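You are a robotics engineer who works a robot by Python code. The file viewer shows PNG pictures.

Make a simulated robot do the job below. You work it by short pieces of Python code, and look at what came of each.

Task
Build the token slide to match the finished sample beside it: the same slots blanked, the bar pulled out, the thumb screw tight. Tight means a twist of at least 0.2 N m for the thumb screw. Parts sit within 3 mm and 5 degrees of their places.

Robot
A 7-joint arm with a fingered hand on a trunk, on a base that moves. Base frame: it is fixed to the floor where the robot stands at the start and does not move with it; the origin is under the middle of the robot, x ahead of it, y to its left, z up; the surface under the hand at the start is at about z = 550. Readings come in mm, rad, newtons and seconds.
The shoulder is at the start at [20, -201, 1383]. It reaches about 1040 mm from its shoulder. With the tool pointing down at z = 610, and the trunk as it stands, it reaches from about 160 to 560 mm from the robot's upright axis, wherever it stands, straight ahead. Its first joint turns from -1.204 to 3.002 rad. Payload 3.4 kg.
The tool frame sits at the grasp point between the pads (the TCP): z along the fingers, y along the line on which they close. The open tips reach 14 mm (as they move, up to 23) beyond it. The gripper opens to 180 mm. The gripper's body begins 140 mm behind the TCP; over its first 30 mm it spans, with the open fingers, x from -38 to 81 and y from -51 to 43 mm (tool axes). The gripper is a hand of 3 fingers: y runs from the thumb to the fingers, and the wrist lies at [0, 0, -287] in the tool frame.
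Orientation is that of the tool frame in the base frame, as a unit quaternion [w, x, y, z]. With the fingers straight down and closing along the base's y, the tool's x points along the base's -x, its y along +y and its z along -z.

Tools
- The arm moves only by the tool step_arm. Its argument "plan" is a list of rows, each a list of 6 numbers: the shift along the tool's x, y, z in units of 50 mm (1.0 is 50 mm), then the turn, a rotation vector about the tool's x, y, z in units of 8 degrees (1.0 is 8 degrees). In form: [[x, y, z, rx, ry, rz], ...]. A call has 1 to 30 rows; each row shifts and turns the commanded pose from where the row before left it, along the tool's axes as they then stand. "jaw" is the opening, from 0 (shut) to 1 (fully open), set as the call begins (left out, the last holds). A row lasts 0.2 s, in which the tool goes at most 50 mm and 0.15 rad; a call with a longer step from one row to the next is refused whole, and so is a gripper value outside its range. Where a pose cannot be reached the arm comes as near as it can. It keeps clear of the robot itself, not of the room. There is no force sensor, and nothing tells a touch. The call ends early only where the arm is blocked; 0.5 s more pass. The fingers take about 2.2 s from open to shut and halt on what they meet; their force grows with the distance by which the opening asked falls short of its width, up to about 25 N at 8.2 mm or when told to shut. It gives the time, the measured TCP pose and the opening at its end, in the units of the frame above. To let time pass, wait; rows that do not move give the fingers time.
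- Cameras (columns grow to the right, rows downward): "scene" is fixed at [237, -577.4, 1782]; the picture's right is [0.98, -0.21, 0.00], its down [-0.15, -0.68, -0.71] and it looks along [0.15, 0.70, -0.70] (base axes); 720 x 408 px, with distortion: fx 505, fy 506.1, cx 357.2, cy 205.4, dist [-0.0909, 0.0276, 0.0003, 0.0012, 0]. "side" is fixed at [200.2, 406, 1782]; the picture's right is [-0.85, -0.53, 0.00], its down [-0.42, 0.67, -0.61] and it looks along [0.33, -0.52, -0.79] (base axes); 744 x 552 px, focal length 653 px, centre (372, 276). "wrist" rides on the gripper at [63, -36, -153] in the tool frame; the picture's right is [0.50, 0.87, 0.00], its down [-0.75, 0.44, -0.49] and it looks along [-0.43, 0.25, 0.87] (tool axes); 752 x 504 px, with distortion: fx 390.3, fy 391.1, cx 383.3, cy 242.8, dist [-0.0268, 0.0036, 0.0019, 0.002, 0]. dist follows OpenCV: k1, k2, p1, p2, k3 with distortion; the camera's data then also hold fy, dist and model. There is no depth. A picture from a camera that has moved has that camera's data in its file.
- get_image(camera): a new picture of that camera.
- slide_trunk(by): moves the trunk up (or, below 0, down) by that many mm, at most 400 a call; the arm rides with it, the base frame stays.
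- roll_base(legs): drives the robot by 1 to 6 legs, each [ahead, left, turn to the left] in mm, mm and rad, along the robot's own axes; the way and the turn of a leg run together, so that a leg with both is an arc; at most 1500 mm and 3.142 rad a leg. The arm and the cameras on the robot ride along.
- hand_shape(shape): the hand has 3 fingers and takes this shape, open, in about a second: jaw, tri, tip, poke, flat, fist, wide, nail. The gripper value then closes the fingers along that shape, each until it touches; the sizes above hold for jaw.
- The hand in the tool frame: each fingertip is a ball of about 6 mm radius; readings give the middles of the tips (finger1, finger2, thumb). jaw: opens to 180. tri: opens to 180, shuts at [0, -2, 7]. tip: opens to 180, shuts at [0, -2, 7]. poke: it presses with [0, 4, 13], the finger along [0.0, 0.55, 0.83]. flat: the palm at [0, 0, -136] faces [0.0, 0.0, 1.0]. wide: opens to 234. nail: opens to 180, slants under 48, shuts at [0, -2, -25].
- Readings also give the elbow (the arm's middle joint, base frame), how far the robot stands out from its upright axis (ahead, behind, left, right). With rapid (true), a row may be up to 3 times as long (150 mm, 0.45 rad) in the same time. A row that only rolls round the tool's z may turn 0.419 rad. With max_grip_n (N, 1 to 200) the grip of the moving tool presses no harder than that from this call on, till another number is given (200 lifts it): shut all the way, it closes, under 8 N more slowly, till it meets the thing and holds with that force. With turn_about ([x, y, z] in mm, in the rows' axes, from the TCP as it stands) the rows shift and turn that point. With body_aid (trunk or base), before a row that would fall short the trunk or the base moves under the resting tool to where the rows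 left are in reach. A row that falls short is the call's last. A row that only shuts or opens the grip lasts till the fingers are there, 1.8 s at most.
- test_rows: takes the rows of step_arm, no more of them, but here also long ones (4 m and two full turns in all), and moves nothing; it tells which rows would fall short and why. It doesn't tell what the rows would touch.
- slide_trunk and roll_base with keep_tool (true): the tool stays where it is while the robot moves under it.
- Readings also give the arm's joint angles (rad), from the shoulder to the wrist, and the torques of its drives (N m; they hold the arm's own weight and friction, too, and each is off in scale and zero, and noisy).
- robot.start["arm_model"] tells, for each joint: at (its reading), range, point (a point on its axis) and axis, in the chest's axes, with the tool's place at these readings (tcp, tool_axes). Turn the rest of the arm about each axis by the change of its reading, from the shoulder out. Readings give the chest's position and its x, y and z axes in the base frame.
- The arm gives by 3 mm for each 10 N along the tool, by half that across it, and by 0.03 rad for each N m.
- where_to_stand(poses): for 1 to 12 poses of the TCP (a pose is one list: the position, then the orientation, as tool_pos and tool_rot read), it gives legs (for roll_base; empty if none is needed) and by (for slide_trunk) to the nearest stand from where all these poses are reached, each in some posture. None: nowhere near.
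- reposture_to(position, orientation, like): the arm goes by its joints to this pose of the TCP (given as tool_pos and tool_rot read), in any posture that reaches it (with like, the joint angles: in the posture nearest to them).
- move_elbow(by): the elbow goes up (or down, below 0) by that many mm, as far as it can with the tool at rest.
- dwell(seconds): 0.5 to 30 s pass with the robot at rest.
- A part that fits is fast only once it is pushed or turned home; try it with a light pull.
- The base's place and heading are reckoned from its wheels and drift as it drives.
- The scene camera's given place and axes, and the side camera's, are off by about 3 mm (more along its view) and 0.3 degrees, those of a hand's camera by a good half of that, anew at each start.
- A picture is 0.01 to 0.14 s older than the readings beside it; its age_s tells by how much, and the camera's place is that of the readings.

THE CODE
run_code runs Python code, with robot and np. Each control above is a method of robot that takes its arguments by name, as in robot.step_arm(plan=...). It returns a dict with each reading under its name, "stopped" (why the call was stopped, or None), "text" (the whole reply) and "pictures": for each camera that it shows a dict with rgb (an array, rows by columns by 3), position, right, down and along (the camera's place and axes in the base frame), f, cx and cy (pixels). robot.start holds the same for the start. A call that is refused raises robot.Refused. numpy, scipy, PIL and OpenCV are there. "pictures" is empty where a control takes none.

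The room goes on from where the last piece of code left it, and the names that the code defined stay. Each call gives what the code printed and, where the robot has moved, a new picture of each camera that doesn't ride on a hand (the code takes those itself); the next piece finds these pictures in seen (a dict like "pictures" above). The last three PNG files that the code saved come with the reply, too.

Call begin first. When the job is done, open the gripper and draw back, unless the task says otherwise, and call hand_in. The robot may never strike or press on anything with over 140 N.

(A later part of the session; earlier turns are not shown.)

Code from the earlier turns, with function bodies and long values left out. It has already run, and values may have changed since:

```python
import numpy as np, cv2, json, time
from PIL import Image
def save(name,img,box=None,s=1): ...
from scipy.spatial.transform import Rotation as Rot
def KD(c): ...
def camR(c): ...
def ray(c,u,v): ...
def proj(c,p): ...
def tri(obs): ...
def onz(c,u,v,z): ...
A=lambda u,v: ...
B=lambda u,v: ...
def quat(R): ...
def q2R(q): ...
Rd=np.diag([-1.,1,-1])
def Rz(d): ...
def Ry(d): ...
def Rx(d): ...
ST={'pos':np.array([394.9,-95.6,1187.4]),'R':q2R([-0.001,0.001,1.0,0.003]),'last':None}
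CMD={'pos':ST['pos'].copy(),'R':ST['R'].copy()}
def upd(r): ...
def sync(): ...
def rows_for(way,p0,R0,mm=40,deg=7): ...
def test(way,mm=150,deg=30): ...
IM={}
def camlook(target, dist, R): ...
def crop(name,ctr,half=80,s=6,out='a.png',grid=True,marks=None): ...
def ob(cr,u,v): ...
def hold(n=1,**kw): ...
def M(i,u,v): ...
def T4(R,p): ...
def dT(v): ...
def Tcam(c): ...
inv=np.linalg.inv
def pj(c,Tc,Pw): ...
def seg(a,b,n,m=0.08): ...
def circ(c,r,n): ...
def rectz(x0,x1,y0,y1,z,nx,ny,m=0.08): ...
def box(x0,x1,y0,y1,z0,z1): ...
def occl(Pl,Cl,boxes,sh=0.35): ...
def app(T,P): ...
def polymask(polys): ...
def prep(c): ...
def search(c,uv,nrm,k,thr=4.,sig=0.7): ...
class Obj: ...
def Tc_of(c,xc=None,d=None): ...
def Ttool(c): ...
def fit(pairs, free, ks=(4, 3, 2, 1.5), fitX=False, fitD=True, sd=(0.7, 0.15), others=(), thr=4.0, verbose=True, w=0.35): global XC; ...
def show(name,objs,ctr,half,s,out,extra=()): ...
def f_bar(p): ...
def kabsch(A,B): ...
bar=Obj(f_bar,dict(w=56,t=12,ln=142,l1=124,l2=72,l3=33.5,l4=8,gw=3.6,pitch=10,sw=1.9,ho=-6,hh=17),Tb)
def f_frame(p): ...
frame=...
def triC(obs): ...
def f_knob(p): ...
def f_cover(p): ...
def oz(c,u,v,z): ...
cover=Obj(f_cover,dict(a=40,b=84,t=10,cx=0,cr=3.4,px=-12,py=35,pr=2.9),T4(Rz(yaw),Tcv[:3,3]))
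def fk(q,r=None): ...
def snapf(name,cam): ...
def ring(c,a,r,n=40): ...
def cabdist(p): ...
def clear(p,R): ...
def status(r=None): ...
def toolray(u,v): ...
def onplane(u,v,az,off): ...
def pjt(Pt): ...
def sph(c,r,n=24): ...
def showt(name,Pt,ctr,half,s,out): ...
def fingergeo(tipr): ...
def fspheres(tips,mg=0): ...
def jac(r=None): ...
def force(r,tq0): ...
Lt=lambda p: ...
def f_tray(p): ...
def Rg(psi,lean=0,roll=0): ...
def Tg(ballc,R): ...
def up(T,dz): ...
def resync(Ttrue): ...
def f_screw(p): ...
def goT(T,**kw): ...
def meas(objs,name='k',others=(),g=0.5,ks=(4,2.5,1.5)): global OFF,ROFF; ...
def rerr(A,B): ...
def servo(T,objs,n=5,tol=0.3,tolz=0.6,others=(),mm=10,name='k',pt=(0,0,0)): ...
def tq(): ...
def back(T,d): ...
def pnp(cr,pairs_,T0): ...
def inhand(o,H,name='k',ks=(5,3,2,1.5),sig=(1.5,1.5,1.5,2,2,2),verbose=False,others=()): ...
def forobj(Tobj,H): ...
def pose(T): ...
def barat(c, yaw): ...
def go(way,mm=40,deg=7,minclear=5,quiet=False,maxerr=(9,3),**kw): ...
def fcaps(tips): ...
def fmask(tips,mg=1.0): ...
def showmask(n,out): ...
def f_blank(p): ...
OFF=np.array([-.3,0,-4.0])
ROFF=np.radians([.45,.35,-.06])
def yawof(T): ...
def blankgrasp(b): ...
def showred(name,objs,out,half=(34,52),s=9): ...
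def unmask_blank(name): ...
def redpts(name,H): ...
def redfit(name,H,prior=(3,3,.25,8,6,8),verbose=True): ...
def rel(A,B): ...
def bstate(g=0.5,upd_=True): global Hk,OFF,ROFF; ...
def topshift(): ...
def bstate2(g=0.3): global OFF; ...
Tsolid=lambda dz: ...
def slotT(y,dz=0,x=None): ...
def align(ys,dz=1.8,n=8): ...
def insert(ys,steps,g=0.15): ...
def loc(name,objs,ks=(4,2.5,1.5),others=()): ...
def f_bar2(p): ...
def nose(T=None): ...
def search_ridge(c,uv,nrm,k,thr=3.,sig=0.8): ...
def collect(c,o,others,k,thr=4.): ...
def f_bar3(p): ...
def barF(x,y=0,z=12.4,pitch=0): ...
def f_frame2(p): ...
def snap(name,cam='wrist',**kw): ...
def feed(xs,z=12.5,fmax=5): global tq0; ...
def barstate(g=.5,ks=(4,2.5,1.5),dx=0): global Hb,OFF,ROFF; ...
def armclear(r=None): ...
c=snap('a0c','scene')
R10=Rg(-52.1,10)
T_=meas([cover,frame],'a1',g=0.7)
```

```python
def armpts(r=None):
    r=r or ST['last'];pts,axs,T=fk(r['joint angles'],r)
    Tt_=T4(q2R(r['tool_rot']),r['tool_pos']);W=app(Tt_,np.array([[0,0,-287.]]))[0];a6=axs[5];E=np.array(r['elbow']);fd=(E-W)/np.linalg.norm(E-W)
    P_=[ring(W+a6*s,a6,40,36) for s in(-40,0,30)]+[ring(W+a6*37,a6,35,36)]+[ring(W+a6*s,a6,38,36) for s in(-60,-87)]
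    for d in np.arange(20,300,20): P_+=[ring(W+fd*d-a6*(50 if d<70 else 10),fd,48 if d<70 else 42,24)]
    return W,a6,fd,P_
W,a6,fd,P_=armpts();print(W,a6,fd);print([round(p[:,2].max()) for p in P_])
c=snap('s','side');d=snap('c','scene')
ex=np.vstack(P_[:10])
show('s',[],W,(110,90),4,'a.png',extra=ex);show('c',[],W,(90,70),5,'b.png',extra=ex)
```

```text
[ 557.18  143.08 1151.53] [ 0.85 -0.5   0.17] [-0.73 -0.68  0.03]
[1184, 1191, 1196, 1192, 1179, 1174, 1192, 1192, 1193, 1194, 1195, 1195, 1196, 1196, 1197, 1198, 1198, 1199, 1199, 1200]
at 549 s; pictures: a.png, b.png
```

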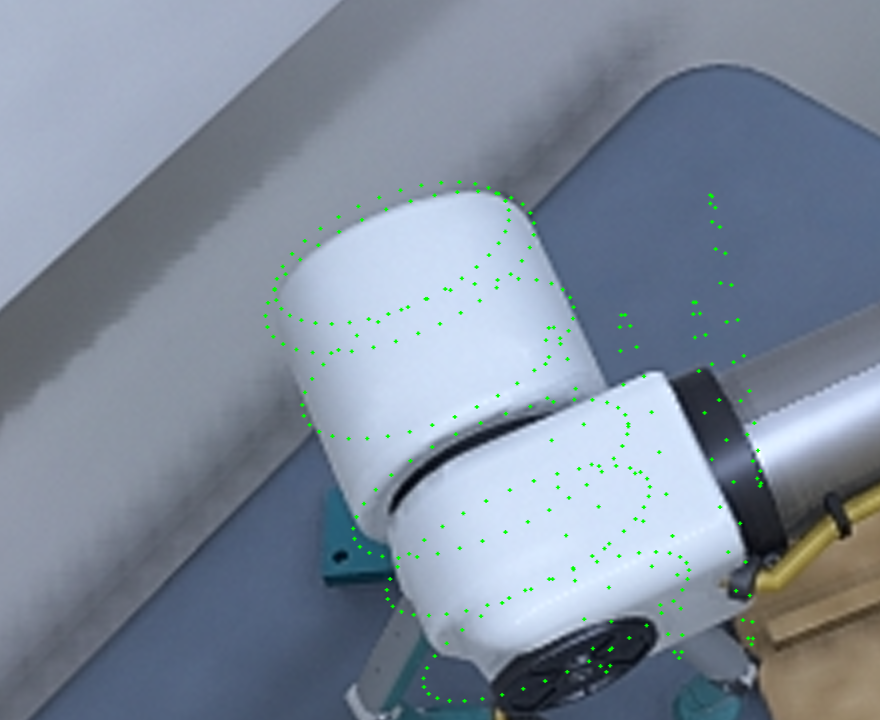

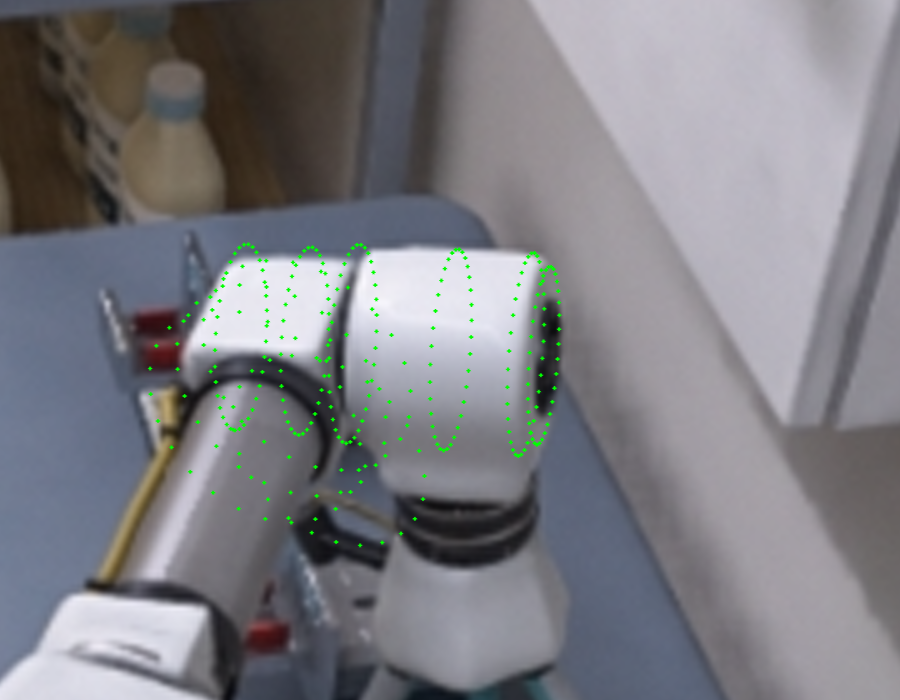

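```python
goT(T4(R10,[595,104,862]),mm=5);hold(2)
T_=meas([cover,frame],'a2',g=0.8);print(T_[:3,3],ST['n'],OFF,np.degrees(ROFF))
for p in ([610,104,861.8],[625,104,861.8],[640,104,861.8]):
    t0=tq();goT(T4(R10,p),mm=8,minclear=-8,quiet=True);r=hold(1)
    T_=meas([cover],'a2',g=0.6);print(T_[:3,3],ST['n'],armclear(),force(r,t0))
    if armclear()[0]<6: break
show('a2',[cover,frame],(376,252),(376,252),1,'w.png')
```

```text
t 549.7 pos [595.4 103.3 861.5] err [ 1.64 -2.84 -5.07] rerr [0.24 0.32 0.11] w 78.7 q [ 1.52  0.93 -1.56  1.96  1.3  -1.58  0.89] elb [ 294. -105. 1159.] stop None
[595.92 104.29 861.37] (116, np.float64(0.14)) [ 1.98 -1.91 -5.08] [ 0.19  0.37 -0.04]
[610.35 103.81 860.85] (99, np.float64(0.08)) (np.float64(29.4), array([ 616.,  145., 1179.]), 'slope', np.float64(1.6), 'az', np.float64(41.6)) [-0.3  -0.29 -1.09]
[624.71 103.74 861.62] (103, np.float64(0.15)) (np.float64(18.2), array([ 626.,  135., 1184.]), 'slope', np.float64(2.8), 'az', np.float64(39.3)) [-0.59 -0.49  0.6 ]
[640.5  105.19 860.82] (99, np.float64(0.21)) (np.float64(12.0), array([ 631.,  136., 1188.]), 'slope', np.float64(2.4), 'az', np.float64(37.5)) [ 0.33  0.6  -1.27]
at 554 s; pictures: scene, side, w.png
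```

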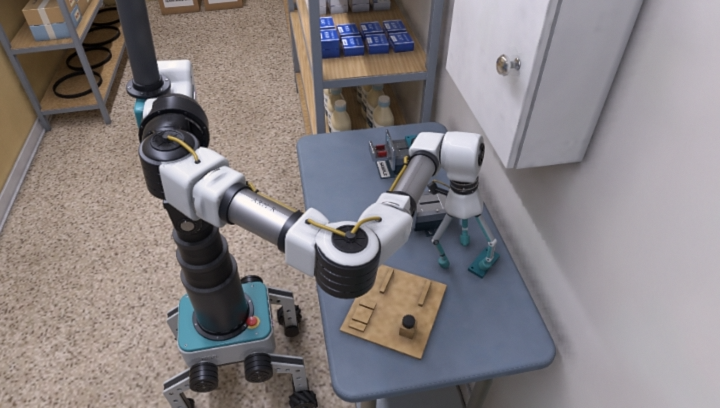

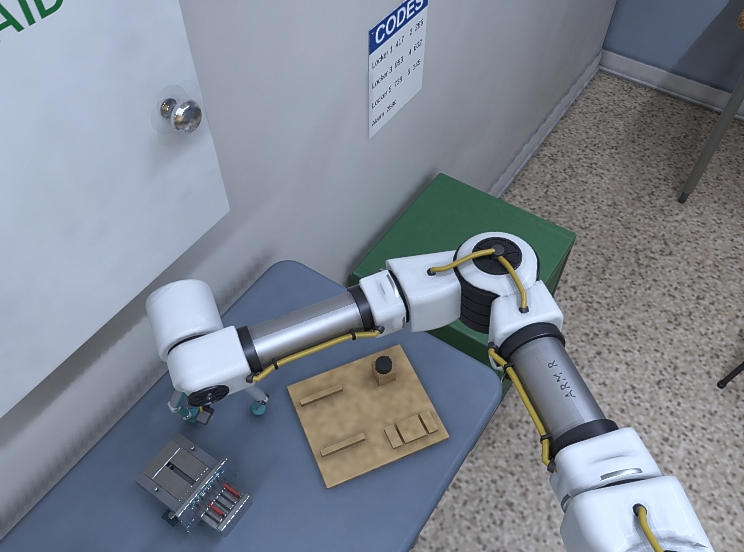

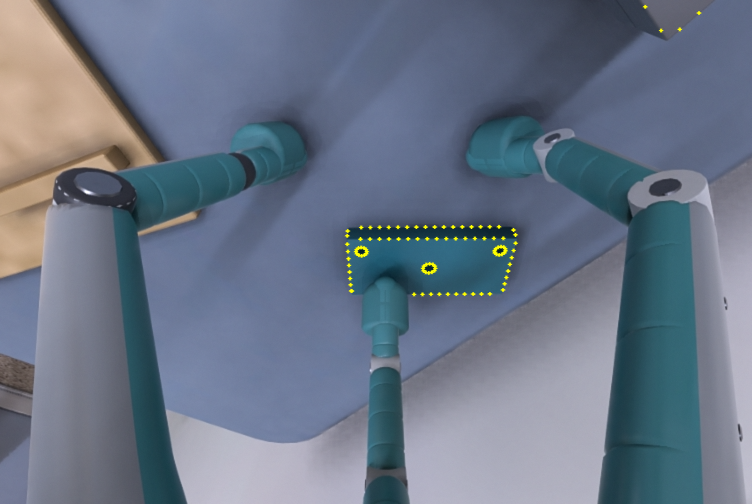

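```python
pc=app(cover.T,np.array([[-8.7,0,0.]]))[0];print(pc)
for p,l in (([654,100,861.5],10),([668,96,861.5],10),([pc[0],pc[1],861.3],10),([pc[0],pc[1],859.5],7),([pc[0],pc[1],858.3],3.5),([pc[0],pc[1],857],0)):
    t0=tq();goT(T4(Rg(-52.1,l),p),mm=8,deg=2,minclear=-8,quiet=True);r=hold(1)
    T_=meas([cover],'a2',g=0.5);F=force(r,t0);print(T_[:3,3],ST['n'],armclear(),F)
    if armclear()[0]<6 or np.linalg.norm(F)>6: break
show('a2',[cover,frame],(376,252),(376,252),1,'w.png')
```

```text
[680.34  91.67 848.51]
[653.19  99.82 861.81] (101, np.float64(0.17)) (np.float64(9.2), array([ 641.,  127., 1189.]), 'slope', np.float64(2.4), 'az', np.float64(36.1)) [ 0.18 -0.09 -0.92]
[666.69  96.38 861.12] (104, np.float64(0.13)) (np.float64(9.4), array([ 653.,  122., 1189.]), 'slope', np.float64(2.3), 'az', np.float64(33.5)) [ 0.07  0.28 -0.48]
[679.9   91.31 860.49] (100, np.float64(0.13)) (np.float64(9.7), array([ 665.,  117., 1188.]), 'slope', np.float64(2.1), 'az', np.float64(32.3)) [-0.18 -0.3  -0.65]
[681.36  91.41 859.52] (98, np.float64(0.13)) (np.float64(9.7), array([ 676.,  101., 1188.]), 'slope', np.float64(1.8), 'az', np.float64(29.3)) [ 0.12 -0.17 -0.37]
[680.34  91.44 858.88] (99, np.float64(0.2)) (np.float64(10.9), array([ 686.,   87., 1187.]), 'slope', np.float64(1.8), 'az', np.float64(27.2)) [-0.77  0.17 -0.13]
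[680.76  91.92 856.98] (100, np.float64(0.16)) (np.float64(6.8), array([ 635.,  114., 1192.]), 'slope', np.float64(2.2), 'az', np.float64(23.4)) [ 0.53 -0.   -1.48]
at 561 s; pictures: scene, side, w.png
```

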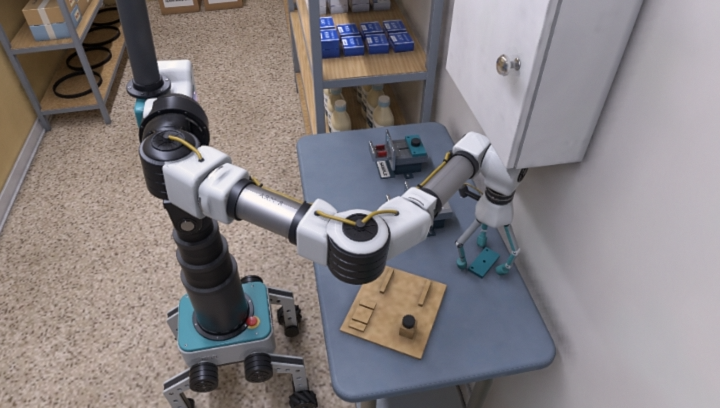

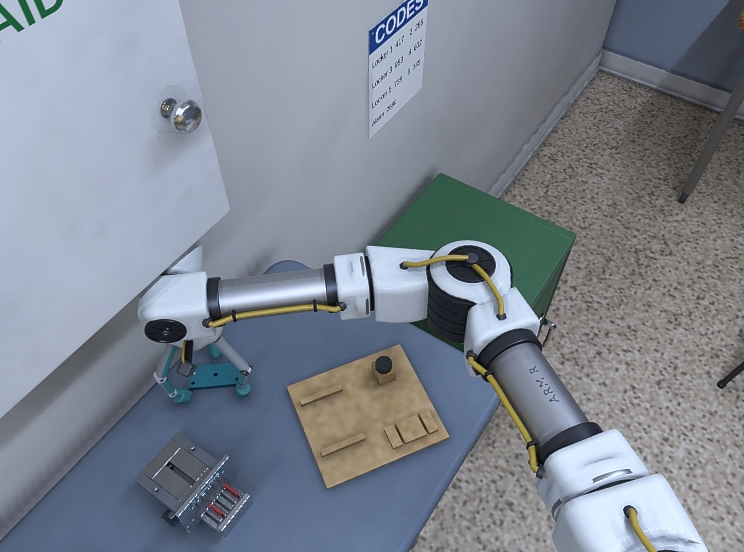

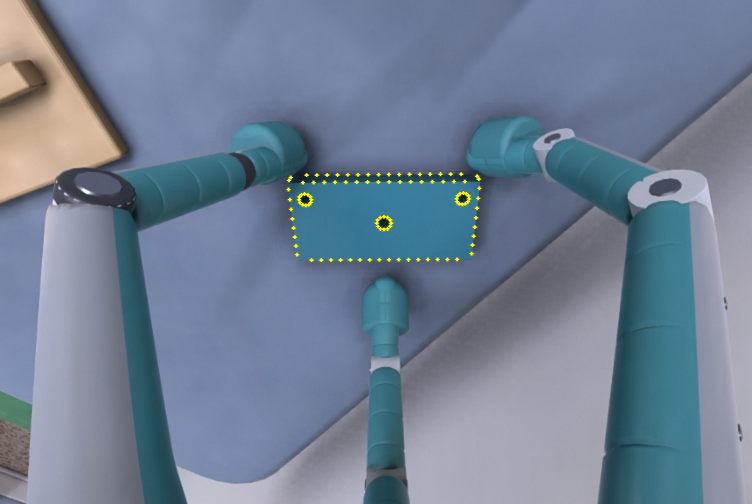

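```python
R0=Rg(-52.1,0)
hold(4,jaw=0.385,max_grip_n=6)
def servo2(T,objs,n=5,tol=0.3,tolz=0.6,others=(),mm=10,name='k',pt=(0,0,0),minclear=-10):
    pt=np.array([pt],float)
    for i in range(n):
        goT(T,mm=mm,quiet=True,minclear=minclear);hold(3)
        T_=meas(objs,name,others,g=0.8 if i==0 else 0.5);e=(app(T_,pt)-app(T,pt))[0]
        print('  servo',e,rerr(T_,T),ST['n'])
        if np.linalg.norm(e)>6: raise Exception('large servo error')
        if np.linalg.norm(e[:2])<tol and abs(e[2])<tolz: break
    return T_
T_=servo2(T4(R0,[pc[0],pc[1],856.5]),[cover],tol=0.5)
t0=np.mean([np.array(hold(1)['joint torques']) for i in range(3)],0)
for z in (855.5,854.7,854,853.3,852.6):
    goT(T4(R0,[pc[0],pc[1],z]),quiet=True,minclear=-10);r=hold(2);T_=meas([cover],'k',g=0);F=force(r,t0)
    print(z,T_[:3,3],rerr(T_,T4(R0,[0,0,0])),F,r['fingertips'])
    if F[2]>3.5: break
crop('k',(385,215),(150,110),3,'w.png')
```

```text
servo [ 0.59 -0.55  0.04] [ 0.03  0.06 -0.27] (94, np.float64(0.2))
  servo [-0.36  0.38 -0.26] [ 0.   -0.17  0.16] (95, np.float64(0.13))
  servo [-0.35  0.42 -0.22] [ 0.   -0.17  0.16] (96, np.float64(0.15))
  servo [-0.36  0.37 -0.2 ] [-0.   -0.18  0.16] (96, np.float64(0.11))
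  servo [ 0.11 -0.11 -0.11] [ 0.06 -0.17  0.1 ] (96, np.float64(0.18))
855.5 [681.3   91.73 855.11] [-0.02 -0.15  0.09] [ 0.21 -0.31 -0.55] [[36.4, 21.6, 8.0], [-35.0, 20.2, 8.0], [0.2, -40.7, 6.9]]
854.7 [680.65  92.37 854.92] [ 0.12 -0.13  0.13] [0.13 0.21 0.44] [[35.9, 20.8, 6.4], [-35.0, 20.2, 8.0], [0.2, -40.7, 6.9]]
854 [680.8   91.44 854.17] [-0.02 -0.1   0.13] [-0.06  0.11 -0.06] [[35.6, 20.7, 6.5], [-35.7, 19.8, 6.7], [0.2, -40.7, 6.9]]
853.3 [681.05  91.42 854.07] [-0.   -0.03  0.13] [-0.71 -0.49  1.04] [[35.6, 20.7, 6.5], [-35.7, 19.8, 6.7], [0.2, -40.7, 6.9]]
852.6 [680.7   91.33 854.31] [ 0.07 -0.17  0.07] [ 0.3  -0.21  4.43] [[36.1, 19.6, 7.0], [-35.7, 19.8, 6.7], [0.2, -40.7, 6.9]]
at 575 s; pictures: scene, side, w.png
```

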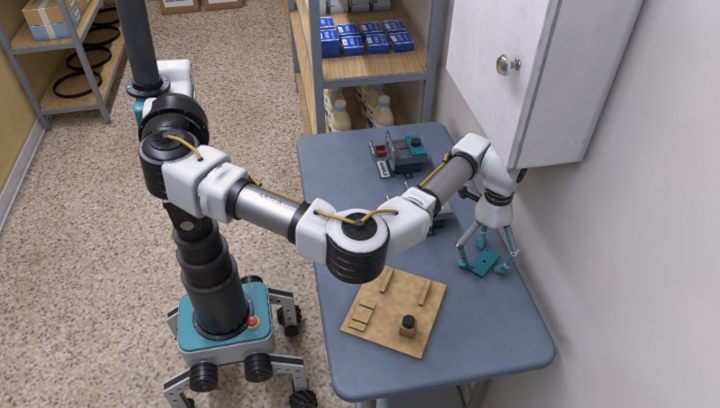

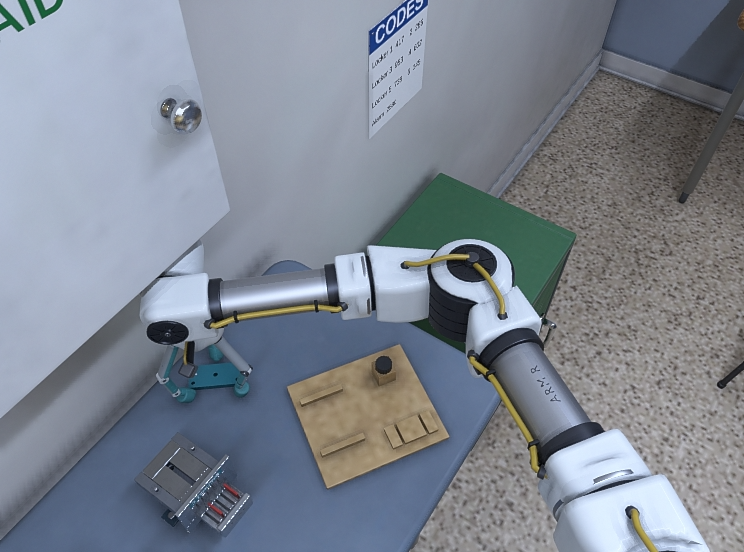

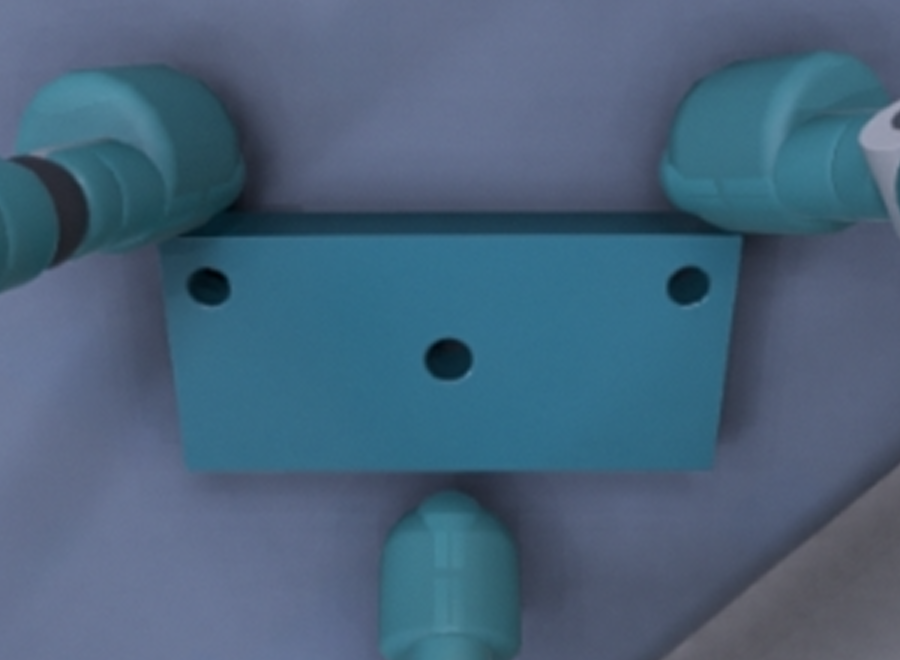

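```python
goT(T4(R0,[pc[0],pc[1],853.4]),quiet=True,minclear=-10);r=hold(2);print(force(r,t0))
T_=meas([cover],'k',g=0);Hc0=inv(T_)@cover.T;print(Hc0[:3,3])
r=hold(8,jaw=0,max_grip_n=7);r=hold(3);status();print(r['fingertips'],force(r,t0))
snap('k');Tc0=cover.T.copy()
Hc=inhand(cover,Hc0,'k',ks=(8,5,3,2,1.5),sig=(3,3,1,2,2,3));print(rel(Tc0,cover.T))
show('k',[cover],(385,215),(150,110),3,'w.png')
```

```text
[0.1  0.23 1.51]
[-7.46  3.72  5.91]
t 579.0 pos [680.1  92.5 854.4] err [ 1.49 -0.73 -5.85] rerr [ 0.17 -0.24  0.21] w 43.6 q [ 1.55  0.76 -1.52  1.46  1.49 -1.54  0.56] elb [ 340.  -60. 1157.] stop None
[[18.8, 9.7, 6.3], [-30.8, 17.7, 7.0], [-0.4, -24.2, 6.0]] [-0.63  0.52  1.74]
  in-hand change [ 3.6  -0.72  0.15] [-0.03  0.34  1.07] 70 0.17
[ 3.59 -1.44  1.46  0.02  0.2   1.11]
at 579 s; pictures: scene, side, w.png
```

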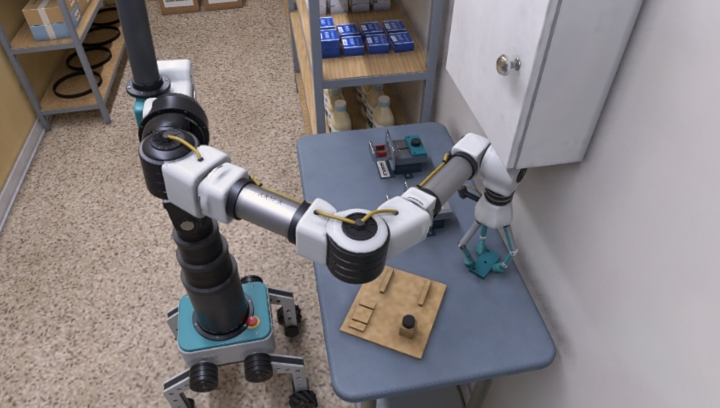

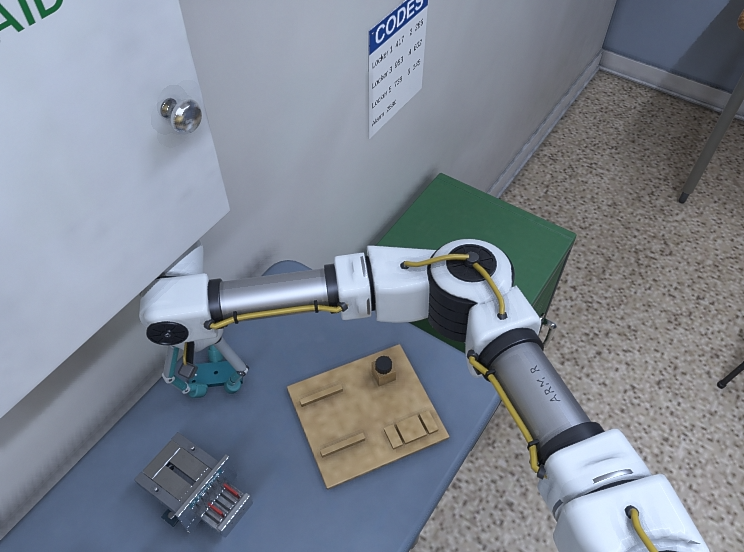

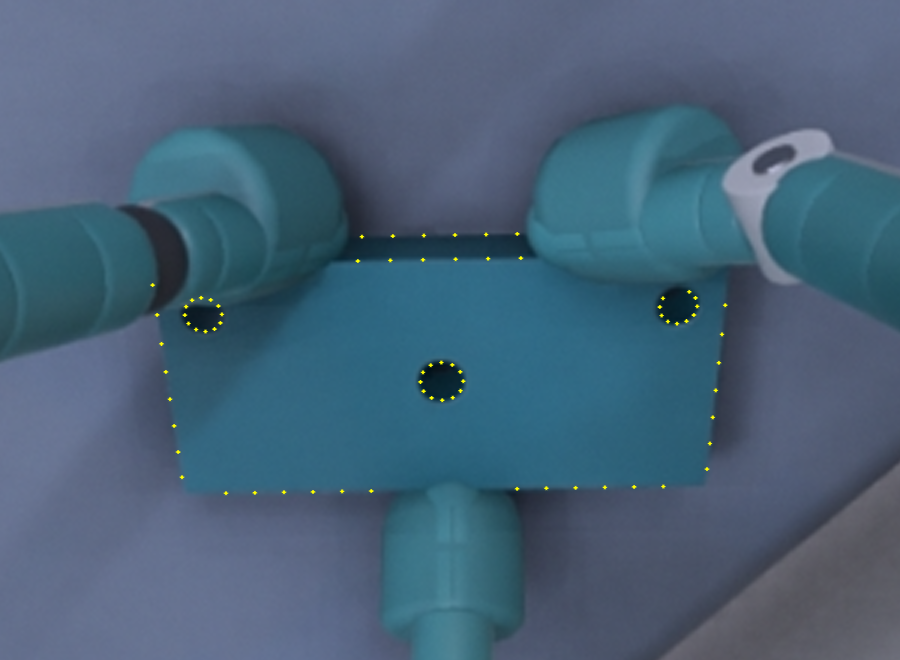

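```python
goT(T4(R0,[pc[0],pc[1],857.2]),quiet=False,minclear=-10,mm=1.5);r=hold(3);print(r['fingertips'],force(r,t0),armclear())
snap('k');Hc1=inhand(cover,Hc,'k',ks=(8,5,3,2,1.5),sig=(3,3,3,3,3,3));print(rel(Hc,Hc1),rel(Tc0,cover.T))
show('k',[cover],(385,215),(150,110),3,'w.png')
```

```text
t 580.2 pos [680.7  90.9 857.4] err [ 2.09 -2.33 -6.65] rerr [ 0.24 -0.15  0.21] w 42.5 q [ 1.55  0.76 -1.52  1.46  1.49 -1.54  0.56] elb [ 340.  -55. 1160.] stop None
[[17.5, 7.1, 6.3], [-32.1, 17.3, 7.8], [0.4, -23.9, 6.3]] [-0.22 -0.22 -0.83] (np.float64(6.7), array([ 634.,  113., 1192.]), 'slope', np.float64(2.4), 'az', np.float64(23.2))
  in-hand change [ 0.81 -0.7  -0.3 ] [ 0.03  1.04 -0.8 ] 71 0.23
[ 0.81 -0.7  -0.3   0.02  1.04 -0.8 ] [ 4.79 -1.27  3.49  0.11  1.28  0.33]
at 581 s; pictures: scene, side, w.png
```

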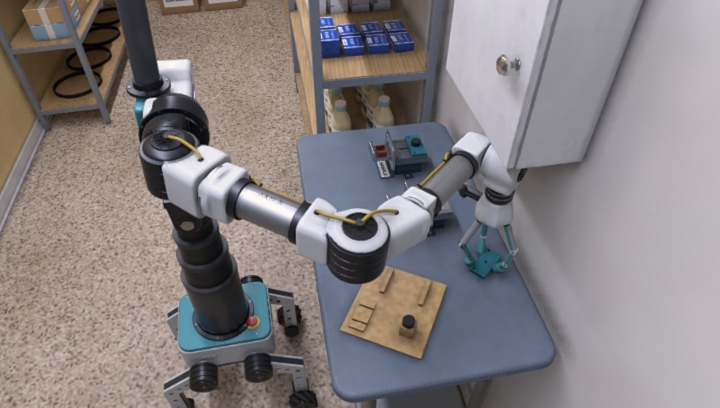

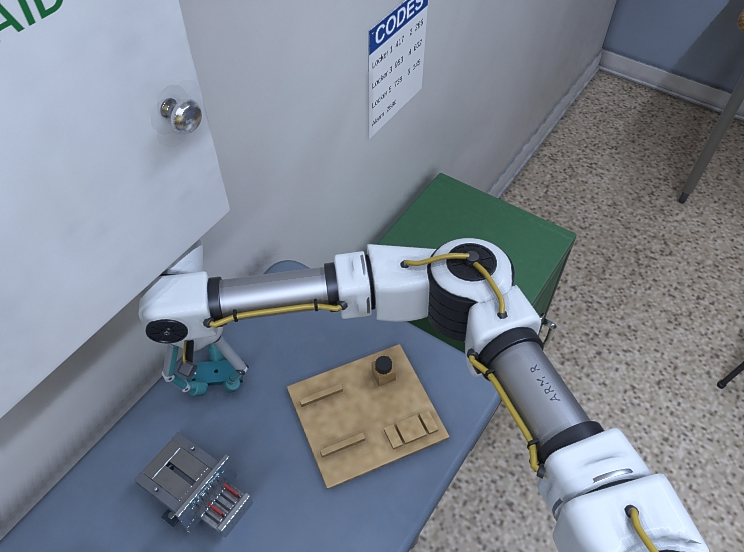

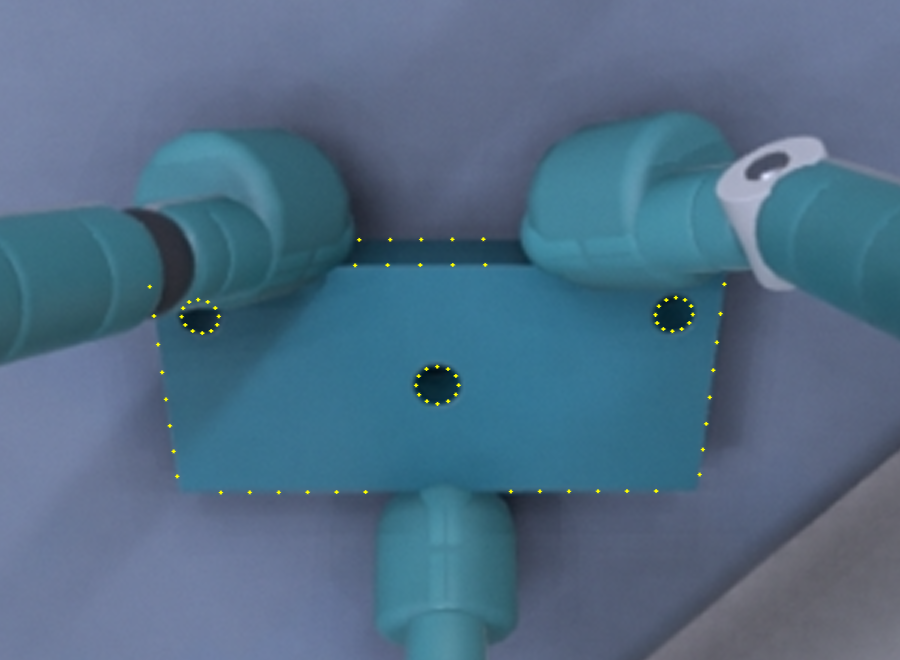

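```python
Hc=Hc1
r=robot.dwell(seconds=4);upd(r);snap('k');Hc1=inhand(cover,Hc,'k',ks=(4,3,2,1.5));print(r['fingertips']);Hc=Hc1
for p in ([655,100,857.2],[625,108,857.5]):
    goT(T4(R0,p),minclear=-10,mm=8);print(armclear())
    snap('k');Hc1=inhand(cover,Hc,'k',ks=(4,3,2,1.5));print(ST['last']['fingertips']);Hc=Hc1
show('k',[cover],(376,252),(376,252),1,'w.png')
```

```text
in-hand change [-0.14 -0.38  0.07] [ 0.67 -0.03  0.27] 70 0.24
[[17.5, 7.1, 6.3], [-32.1, 17.3, 7.8], [0.4, -23.9, 6.3]]
t 586.3 pos [654.8  99.3 858.1] err [ 1.53 -2.26 -5.95] rerr [0.37 0.35 0.21] w 43.5 q [ 1.54  0.81 -1.51  1.58  1.5  -1.55  0.63] elb [ 325.  -70. 1154.] stop None
(np.float64(12.9), array([ 676.,   77., 1185.]), 'slope', np.float64(1.4), 'az', np.float64(27.0))
  in-hand change [-0.29  0.17  0.2 ] [ 0.21 -0.02  1.24] 67 0.19
[[18.6, 7.3, 4.7], [-30.7, 16.6, 7.8], [0.4, -23.9, 6.3]]
t 587.6 pos [624.1 108.  856.9] err [ 0.83 -1.56 -7.45] rerr [0.29 0.42 0.21] w 43.3 q [ 1.53  0.87 -1.5   1.71  1.49 -1.56  0.7 ] elb [ 314.  -87. 1155.] stop None
(np.float64(14.1), array([ 647.,   87., 1184.]), 'slope', np.float64(1.8), 'az', np.float64(32.1))
  in-hand change [ 0.47 -0.41 -0.06] [ 0.59  0.63 -1.26] 72 0.22
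[[18.4, 7.4, 5.3], [-31.5, 17.1, 7.5], [0.4, -22.5, 6.0]]
at 588 s; pictures: scene, side, w.png
```

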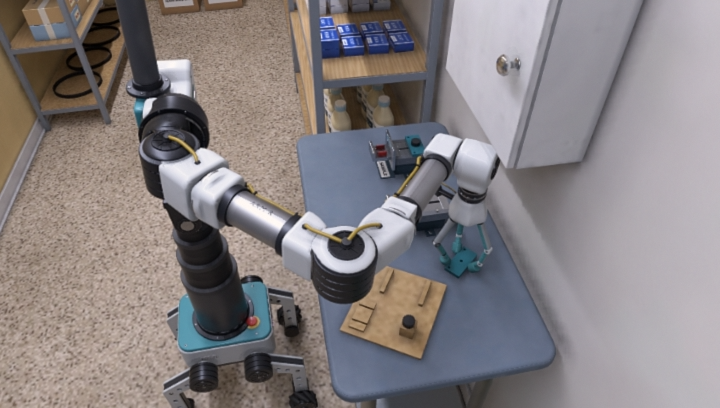

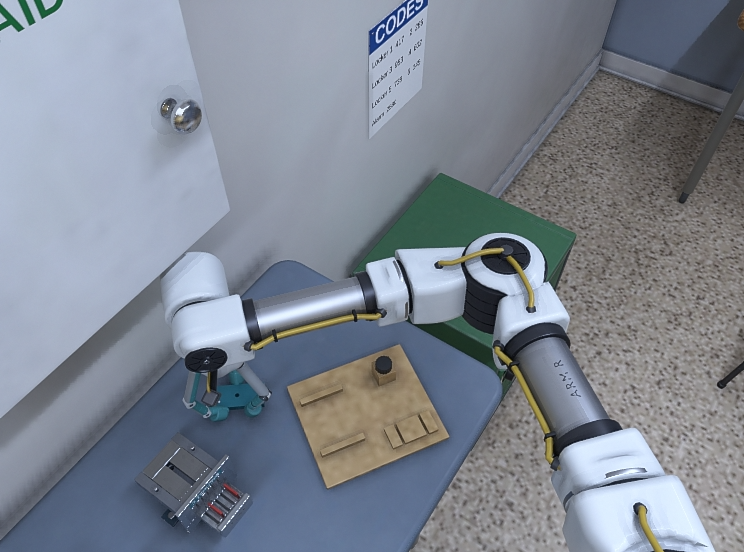

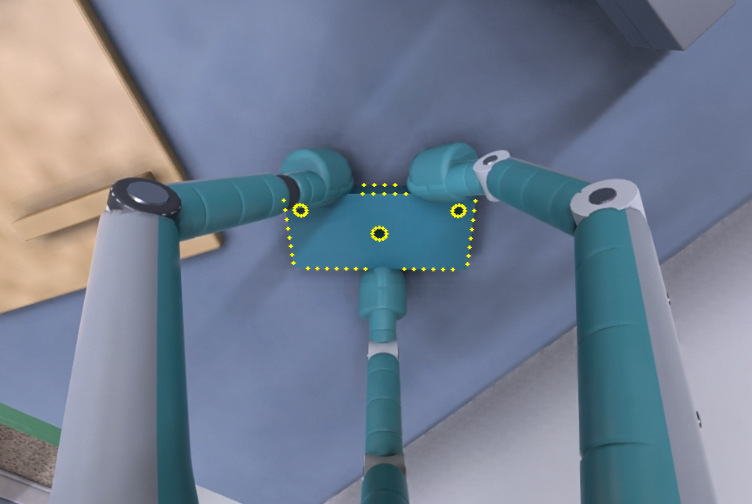

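```python
def chk(nm='k'):
    global Hc
    snap(nm);H1=inhand(cover,Hc,nm,ks=(4,3,2,1.5));Hc=H1;print('   Hc',rel(T4(Rd.T@Rz(30)),Hc).round(2),ST['last']['fingertips'])
for p,l in (([605,115,860],0),([585,122,863],2),([575,122,872],3)):
    goT(T4(Rg(-52.1,l),p),minclear=-10,mm=8,deg=2);print(armclear());chk()
r=robot.dwell(seconds=5);upd(r);chk()
show('k',[cover],(376,252),(376,252),1,'w.png')
```

```text
t 588.8 pos [605.9 115.4 860.8] err [ 2.63 -1.16 -6.05] rerr [0.29 0.42 0.21] w 43.3 q [ 1.52  0.9  -1.5   1.8   1.49 -1.57  0.76] elb [ 302.  -97. 1158.] stop None
(np.float64(10.8), array([ 634.,  101., 1187.]), 'slope', np.float64(1.6), 'az', np.float64(34.8))
  in-hand change [-0.19 -0.22  0.39] [0.53 0.23 0.31] 71 0.25
Traceback (most recent call last):
  File "code92", line 5, in <module>
    goT(T4(Rg(-52.1,l),p),minclear=-10,mm=8,deg=2);print(armclear());chk()
                                                                     ~~~^^
  File "code92", line 3, in chk
    snap(nm);H1=inhand(cover,Hc,nm,ks=(4,3,2,1.5));Hc=H1;print('   Hc',rel(T4(Rd.T@Rz(30)),Hc).round(2),ST['last']['fingertips'])
                                                                           ~~^^^^^^^^^^^^^
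TypeError: T4() missing 1 required positional argument: 'p'
at 589 s; pictures: scene, side
```

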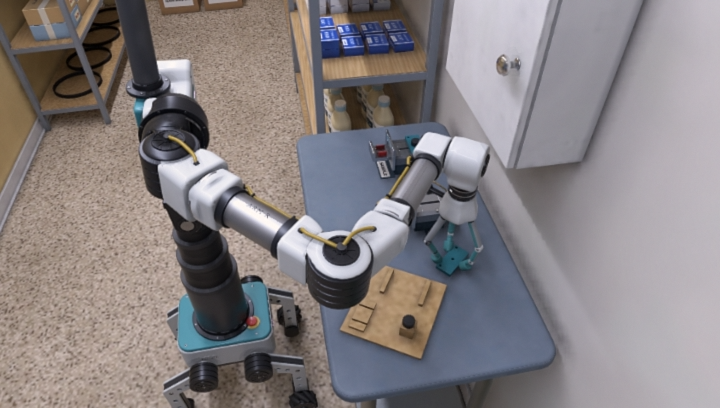

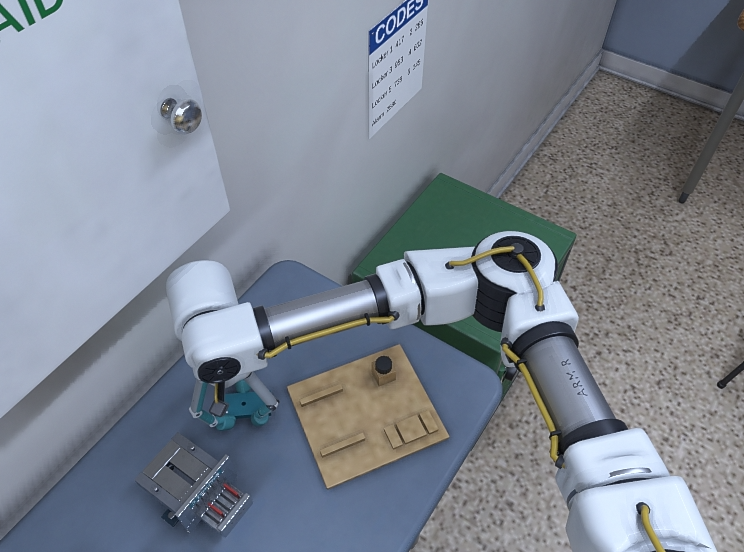

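```python
def chk(nm='k'):
    global Hc
    snap(nm);H1=inhand(cover,Hc,nm,ks=(4,3,2,1.5));Hc=H1;print('   Hc',rel(np.eye(4),T4(Rg(0,0),[0,0,0])@Hc).round(2),ST['last']['fingertips'])
chk()
for p,l in (([585,122,863],2),([575,122,872],3)):
    goT(T4(Rg(-52.1,l),p),minclear=-10,mm=8,deg=2);print(armclear());chk()
r=robot.dwell(seconds=5);upd(r);chk()
show('k',[cover],(376,252),(376,252),1,'w.png')
```

```text
in-hand change [-0.06 -0.04  0.1 ] [0.22 0.06 0.09] 70 0.24
   Hc [12.56 -2.81 -5.37  2.16  2.36  0.74] [[18.4, 7.4, 5.3], [-31.5, 17.1, 7.5], [0.4, -22.5, 6.0]]
t 589.8 pos [585.1 120.5 863.6] err [ 1.83 -3.06 -6.25] rerr [0.08 0.47 0.13] w 42.9 q [ 1.54  0.93 -1.52  1.9   1.46 -1.57  0.84] elb [ 294. -102. 1162.] stop None
(np.float64(23.4), array([ 620.,  123., 1182.]), 'slope', np.float64(1.8), 'az', np.float64(38.9))
  in-hand change [-0.43  0.36  0.03] [-0.05 -0.19  1.82] 63 0.26
   Hc [12.12 -2.46 -5.31  2.18  2.11  2.55] [[17.6, 5.8, 4.2], [-31.1, 19.4, 7.8], [0.4, -22.5, 6.0]]
t 590.7 pos [573.9 120.9 873.8] err [ 0.63 -2.66 -5.05] rerr [0.44 0.24 0.14] w 42.9 q [ 1.55  0.95 -1.52  1.97  1.46 -1.59  0.87] elb [ 290. -107. 1165.] stop None
(np.float64(30.9), array([ 609.,  135., 1186.]), 'slope', np.float64(0.8), 'az', np.float64(40.9))
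  in-hand change [-0.   -0.34  0.11] [ 0.11  0.02 -0.63] 70 0.26
   Hc [12.14 -2.8  -5.21  2.27  2.15  1.92] [[18.1, 6.7, 5.9], [-32.0, 17.4, 7.3], [0.6, -23.3, 6.2]]
  in-hand change [ 0.16 -0.43 -0.12] [-0.4   0.08 -0.85] 69 0.22
   Hc [12.32 -3.22 -5.35  1.84  2.26  1.07] [[18.2, 7.3, 6.0], [-32.5, 15.9, 7.9], [0.6, -23.3, 6.2]]
at 596 s; pictures: scene, side, w.png
```

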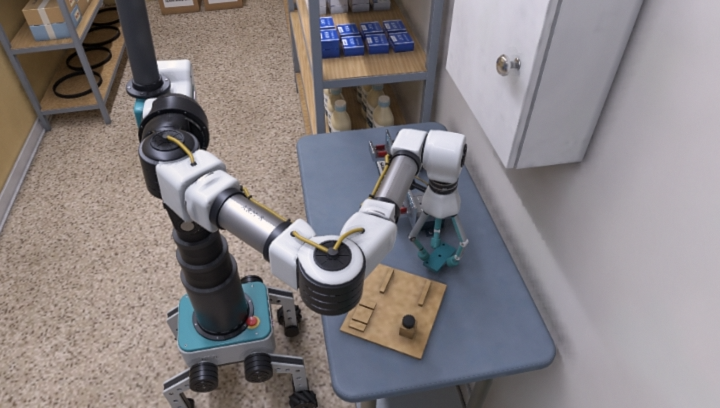

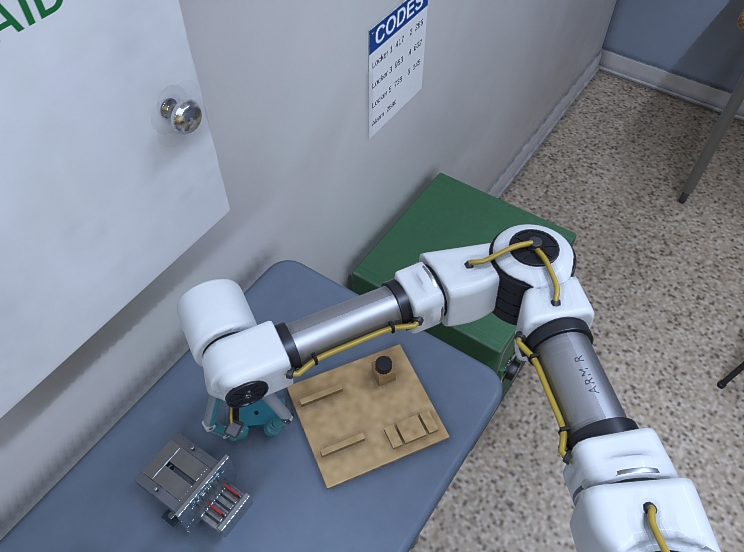

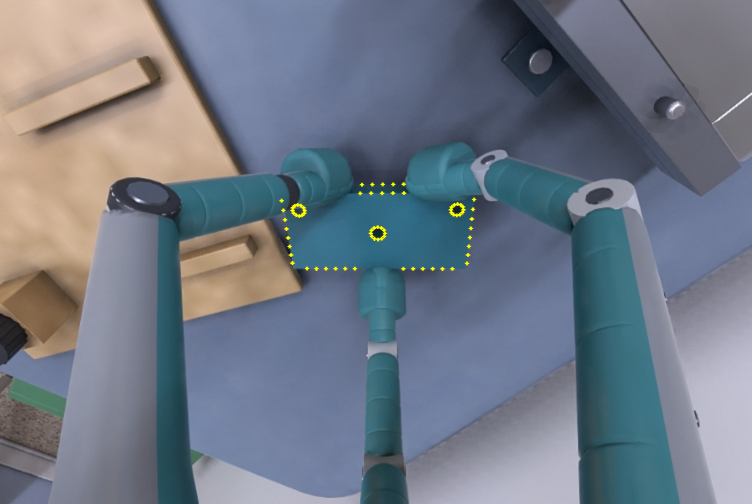

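```python
goT(T4(Rg(-52.1,5),[572,122,900]),mm=12,deg=2,quiet=True)
goT(T4(Rg(-40,6),[575,125,947]),mm=15,deg=4);print(armclear());chk()
goT(T4(Rg(-2.1,7),[592,150,947]),mm=12,deg=5);print(armclear());chk()
goT(T4(Rg(-2.1,7),[600,200,947]),mm=12,deg=5);print(armclear());chk()
goT(T4(Rg(-2.1,6.5),[602,249,945]),mm=12,deg=5);print(armclear());chk()
T_=meas([frame],'k',others=[cover,bar],g=0.7);print(T_[:3,3],ST['n'],OFF)
cover.T=T_@Hc
show('k',[cover,frame],(376,200),(250,190),2,'w.png')
```

```text
t 598.3 pos [574.3 123.9 949.3] err [ 1.03 -2.66 -4.55] rerr [0.35 0.25 0.22] w 43.5 q [ 1.67  0.95 -1.48  2.01  1.52 -1.69  0.7 ] elb [ 291. -111. 1195.] stop None
(np.float64(36.9), array([ 601.,  154., 1234.]), 'slope', np.float64(-6.3), 'az', np.float64(44.2))
  in-hand change [ 0.21  0.01 -0.63] [-0.19  0.2   0.03] 68 0.2
   Hc [12.5  -3.19 -5.99  1.65  2.46  1.11] [[17.2, 6.7, 5.4], [-32.5, 15.9, 7.9], [0.6, -23.3, 6.2]]
t 600.4 pos [591.5 150.3 948.5] err [ 1.23 -1.26 -5.35] rerr [ 0.17  0.22 -0.15] w 43.5 q [ 1.66  0.93 -1.47  1.99  1.51 -1.61  0.05] elb [ 296. -107. 1194.] stop None
(np.float64(32.3), array([ 606.,  164., 1233.]), 'slope', np.float64(-6.1), 'az', np.float64(44.8))
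  in-hand change [0.07 0.1  0.11] [-0.71 -0.47 -0.62] 68 0.21
   Hc [12.58 -3.09 -5.88  0.91  2.01  0.48] [[17.2, 6.7, 5.4], [-32.5, 15.9, 7.9], [0.6, -23.3, 6.2]]
t 601.8 pos [601.1 198.4 948.2] err [ 2.83 -3.16 -5.65] rerr [ 0.14  0.11 -0.3 ] w 43.5 q [ 1.66  0.82 -1.47  1.96  1.5  -1.63  0.13] elb [ 327.  -78. 1192.] stop None
(np.float64(26.3), array([ 614.,  214., 1227.]), 'slope', np.float64(-6.4), 'az', np.float64(49.3))
  in-hand change [ 0.09 -0.01 -0.13] [-0.15 -0.06 -0.13] 68 0.23
   Hc [12.66 -3.1  -6.01  0.76  1.95  0.35] [[17.2, 6.7, 5.4], [-32.5, 15.9, 7.9], [0.6, -23.3, 6.2]]
t 603.4 pos [601.7 248.6 945.2] err [ 1.43 -1.96 -6.65] rerr [ 0.31  0.27 -0.15] w 43.5 q [ 1.67  0.72 -1.48  1.93  1.51 -1.62  0.2 ] elb [ 353.  -44. 1195.] stop None
(np.float64(25.8), array([ 617.,  267., 1224.]), 'slope', np.float64(-5.6), 'az', np.float64(53.6))
  in-hand change [-0.08 -0.15  0.01] [ 0.5  -0.27  0.37] 68 0.22
   Hc [12.58 -3.25 -6.    1.27  1.68  0.71] [[17.2, 6.7, 5.4], [-32.5, 15.9, 7.9], [0.6, -23.3, 6.2]]
[602.24 247.57 946.03] (114, np.float64(0.35)) [ 1.9  -2.56 -6.13]
at 603 s; pictures: scene, side, w.png
```

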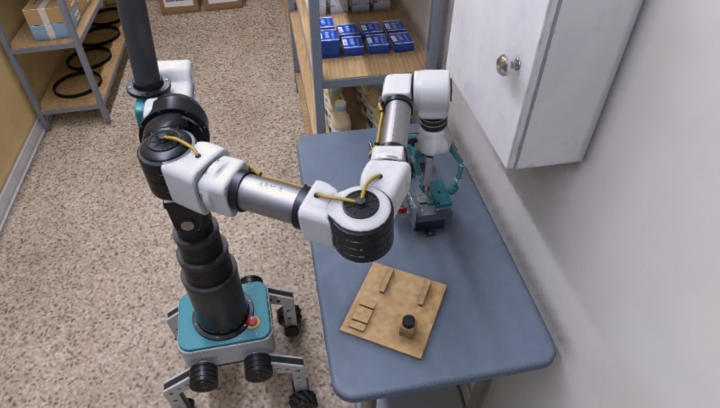

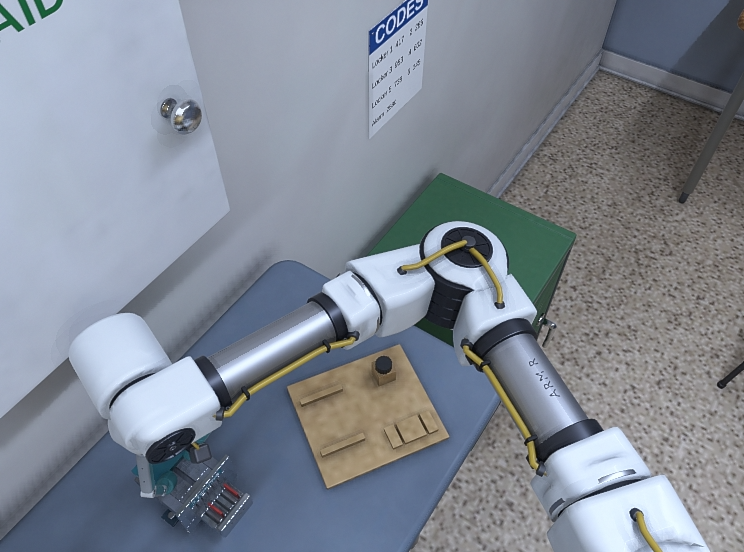

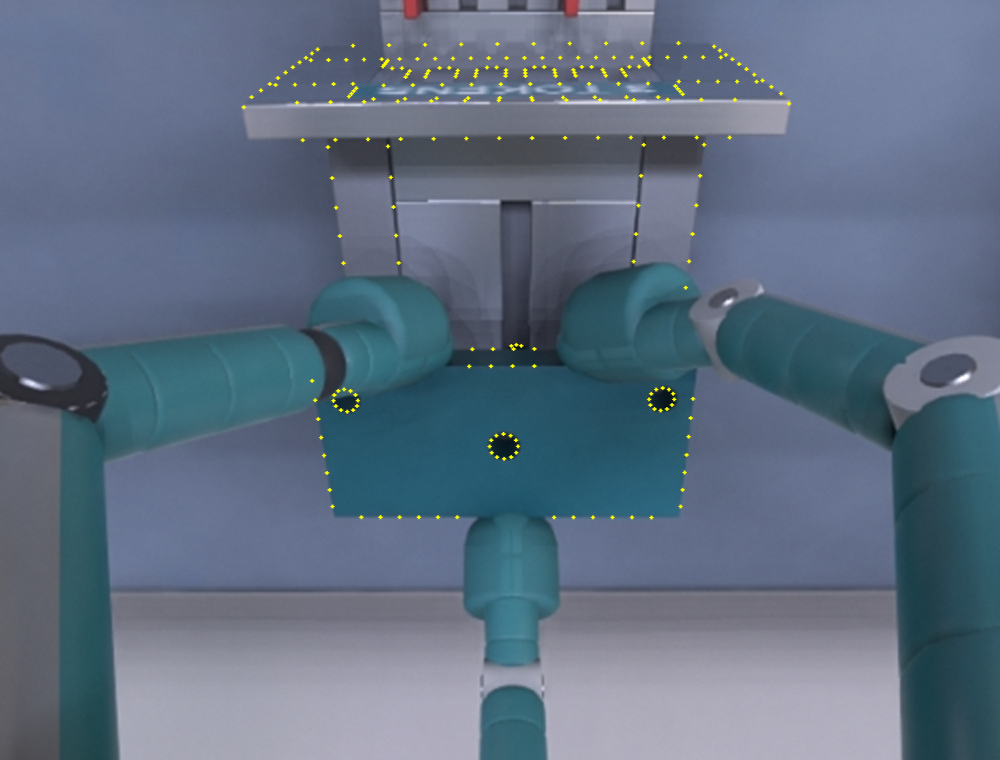

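```python
hm=np.array([-11.8,0,-9.8])
def cov_target(z,tilt=1.8,dx=0,dy=0):
    R=Ry(-tilt);return frame.T@T4(R,np.array([63.2+dx,dy,z])-R@hm)
def cmeas(g=0.5,nm='k'):
    global Hc,OFF,ROFF
    snap(nm);c=IM[nm];cover.T=Ttool(c)@Hc
    T_,n,m=loc(nm,[frame,bar],others=[cover]);cover.T=T_@Hc
    rr=fit([(nm,cover)],{cover:([1.5,1.5,1.5,2,2,2],{})},ks=(4,2.5,1.5),fitD=False,verbose=False);Hc=inv(T_)@cover.T
    if g:
        OFF=OFF+g*(T_[:3,3]-CMD['pos']-OFF);ROFF=ROFF+g*0.7*(Rot.from_matrix(T_[:3,:3]@CMD['R'].T).as_rotvec()-ROFF)
    D=inv(frame.T)@cover.T;hs=app(D,np.array([hm+[0,35,0],hm-[0,35,0]]))-[[63.2,35,0],[63.2,-35,0]]
    print('  holes',hs[0].round(2),hs[1].round(2),'rpy',rel(frame.T,cover.T)[3:].round(2),n,round(m,2),'Hc',rel(np.eye(4),T4(Rg(0,0),[0,0,0])@Hc).round(1))
    return hs
for z in (30,26,24,24):
    goT(forobj(cov_target(z),Hc),mm=4,deg=1.5,minclear=-2,quiet=True);hold(3);hs=cmeas(0.6);print(armclear())
show('k',[cover,frame,bar],(376,170),(170,150),3,'w.png')
```

```text
holes [-1.79  0.17 30.66] [ 0.16  0.2  31.16] rpy [-0.41 -1.23  1.6 ] 165 0.27 Hc [12.3 -2.6 -6.1  1.1  2.   2.3]
(np.float64(9.4), array([ 634.,  276., 1225.]), 'slope', np.float64(-5.6), 'az', np.float64(52.3))
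  holes [ 0.9   0.8  25.98] [-0.52  0.81 25.52] rpy [ 0.38 -1.82 -1.18] 160 0.34 Hc [12.5 -3.1 -6.   1.3  1.9  1.1]
(np.float64(10.9), array([ 632.,  274., 1220.]), 'slope', np.float64(-4.7), 'az', np.float64(52.5))
  holes [-0.41 -0.1  23.75] [ 0.75 -0.09 24.15] rpy [-0.33 -1.63  0.96] 154 0.33 Hc [12.3 -2.7 -6.2  1.1  1.9  2.2]
(np.float64(9.3), array([ 634.,  275., 1218.]), 'slope', np.float64(-4.3), 'az', np.float64(52.2))
  holes [ 1.72 -0.53 24.25] [-0.55 -0.49 24.64] rpy [-0.32 -1.46 -1.85] 158 0.31 Hc [12.8 -3.4 -6.1  0.8  2.3  0.3]
(np.float64(11.1), array([ 632.,  274., 1213.]), 'slope', np.float64(-4.6), 'az', np.float64(52.0))
at 610 s; pictures: scene, side, w.png
```

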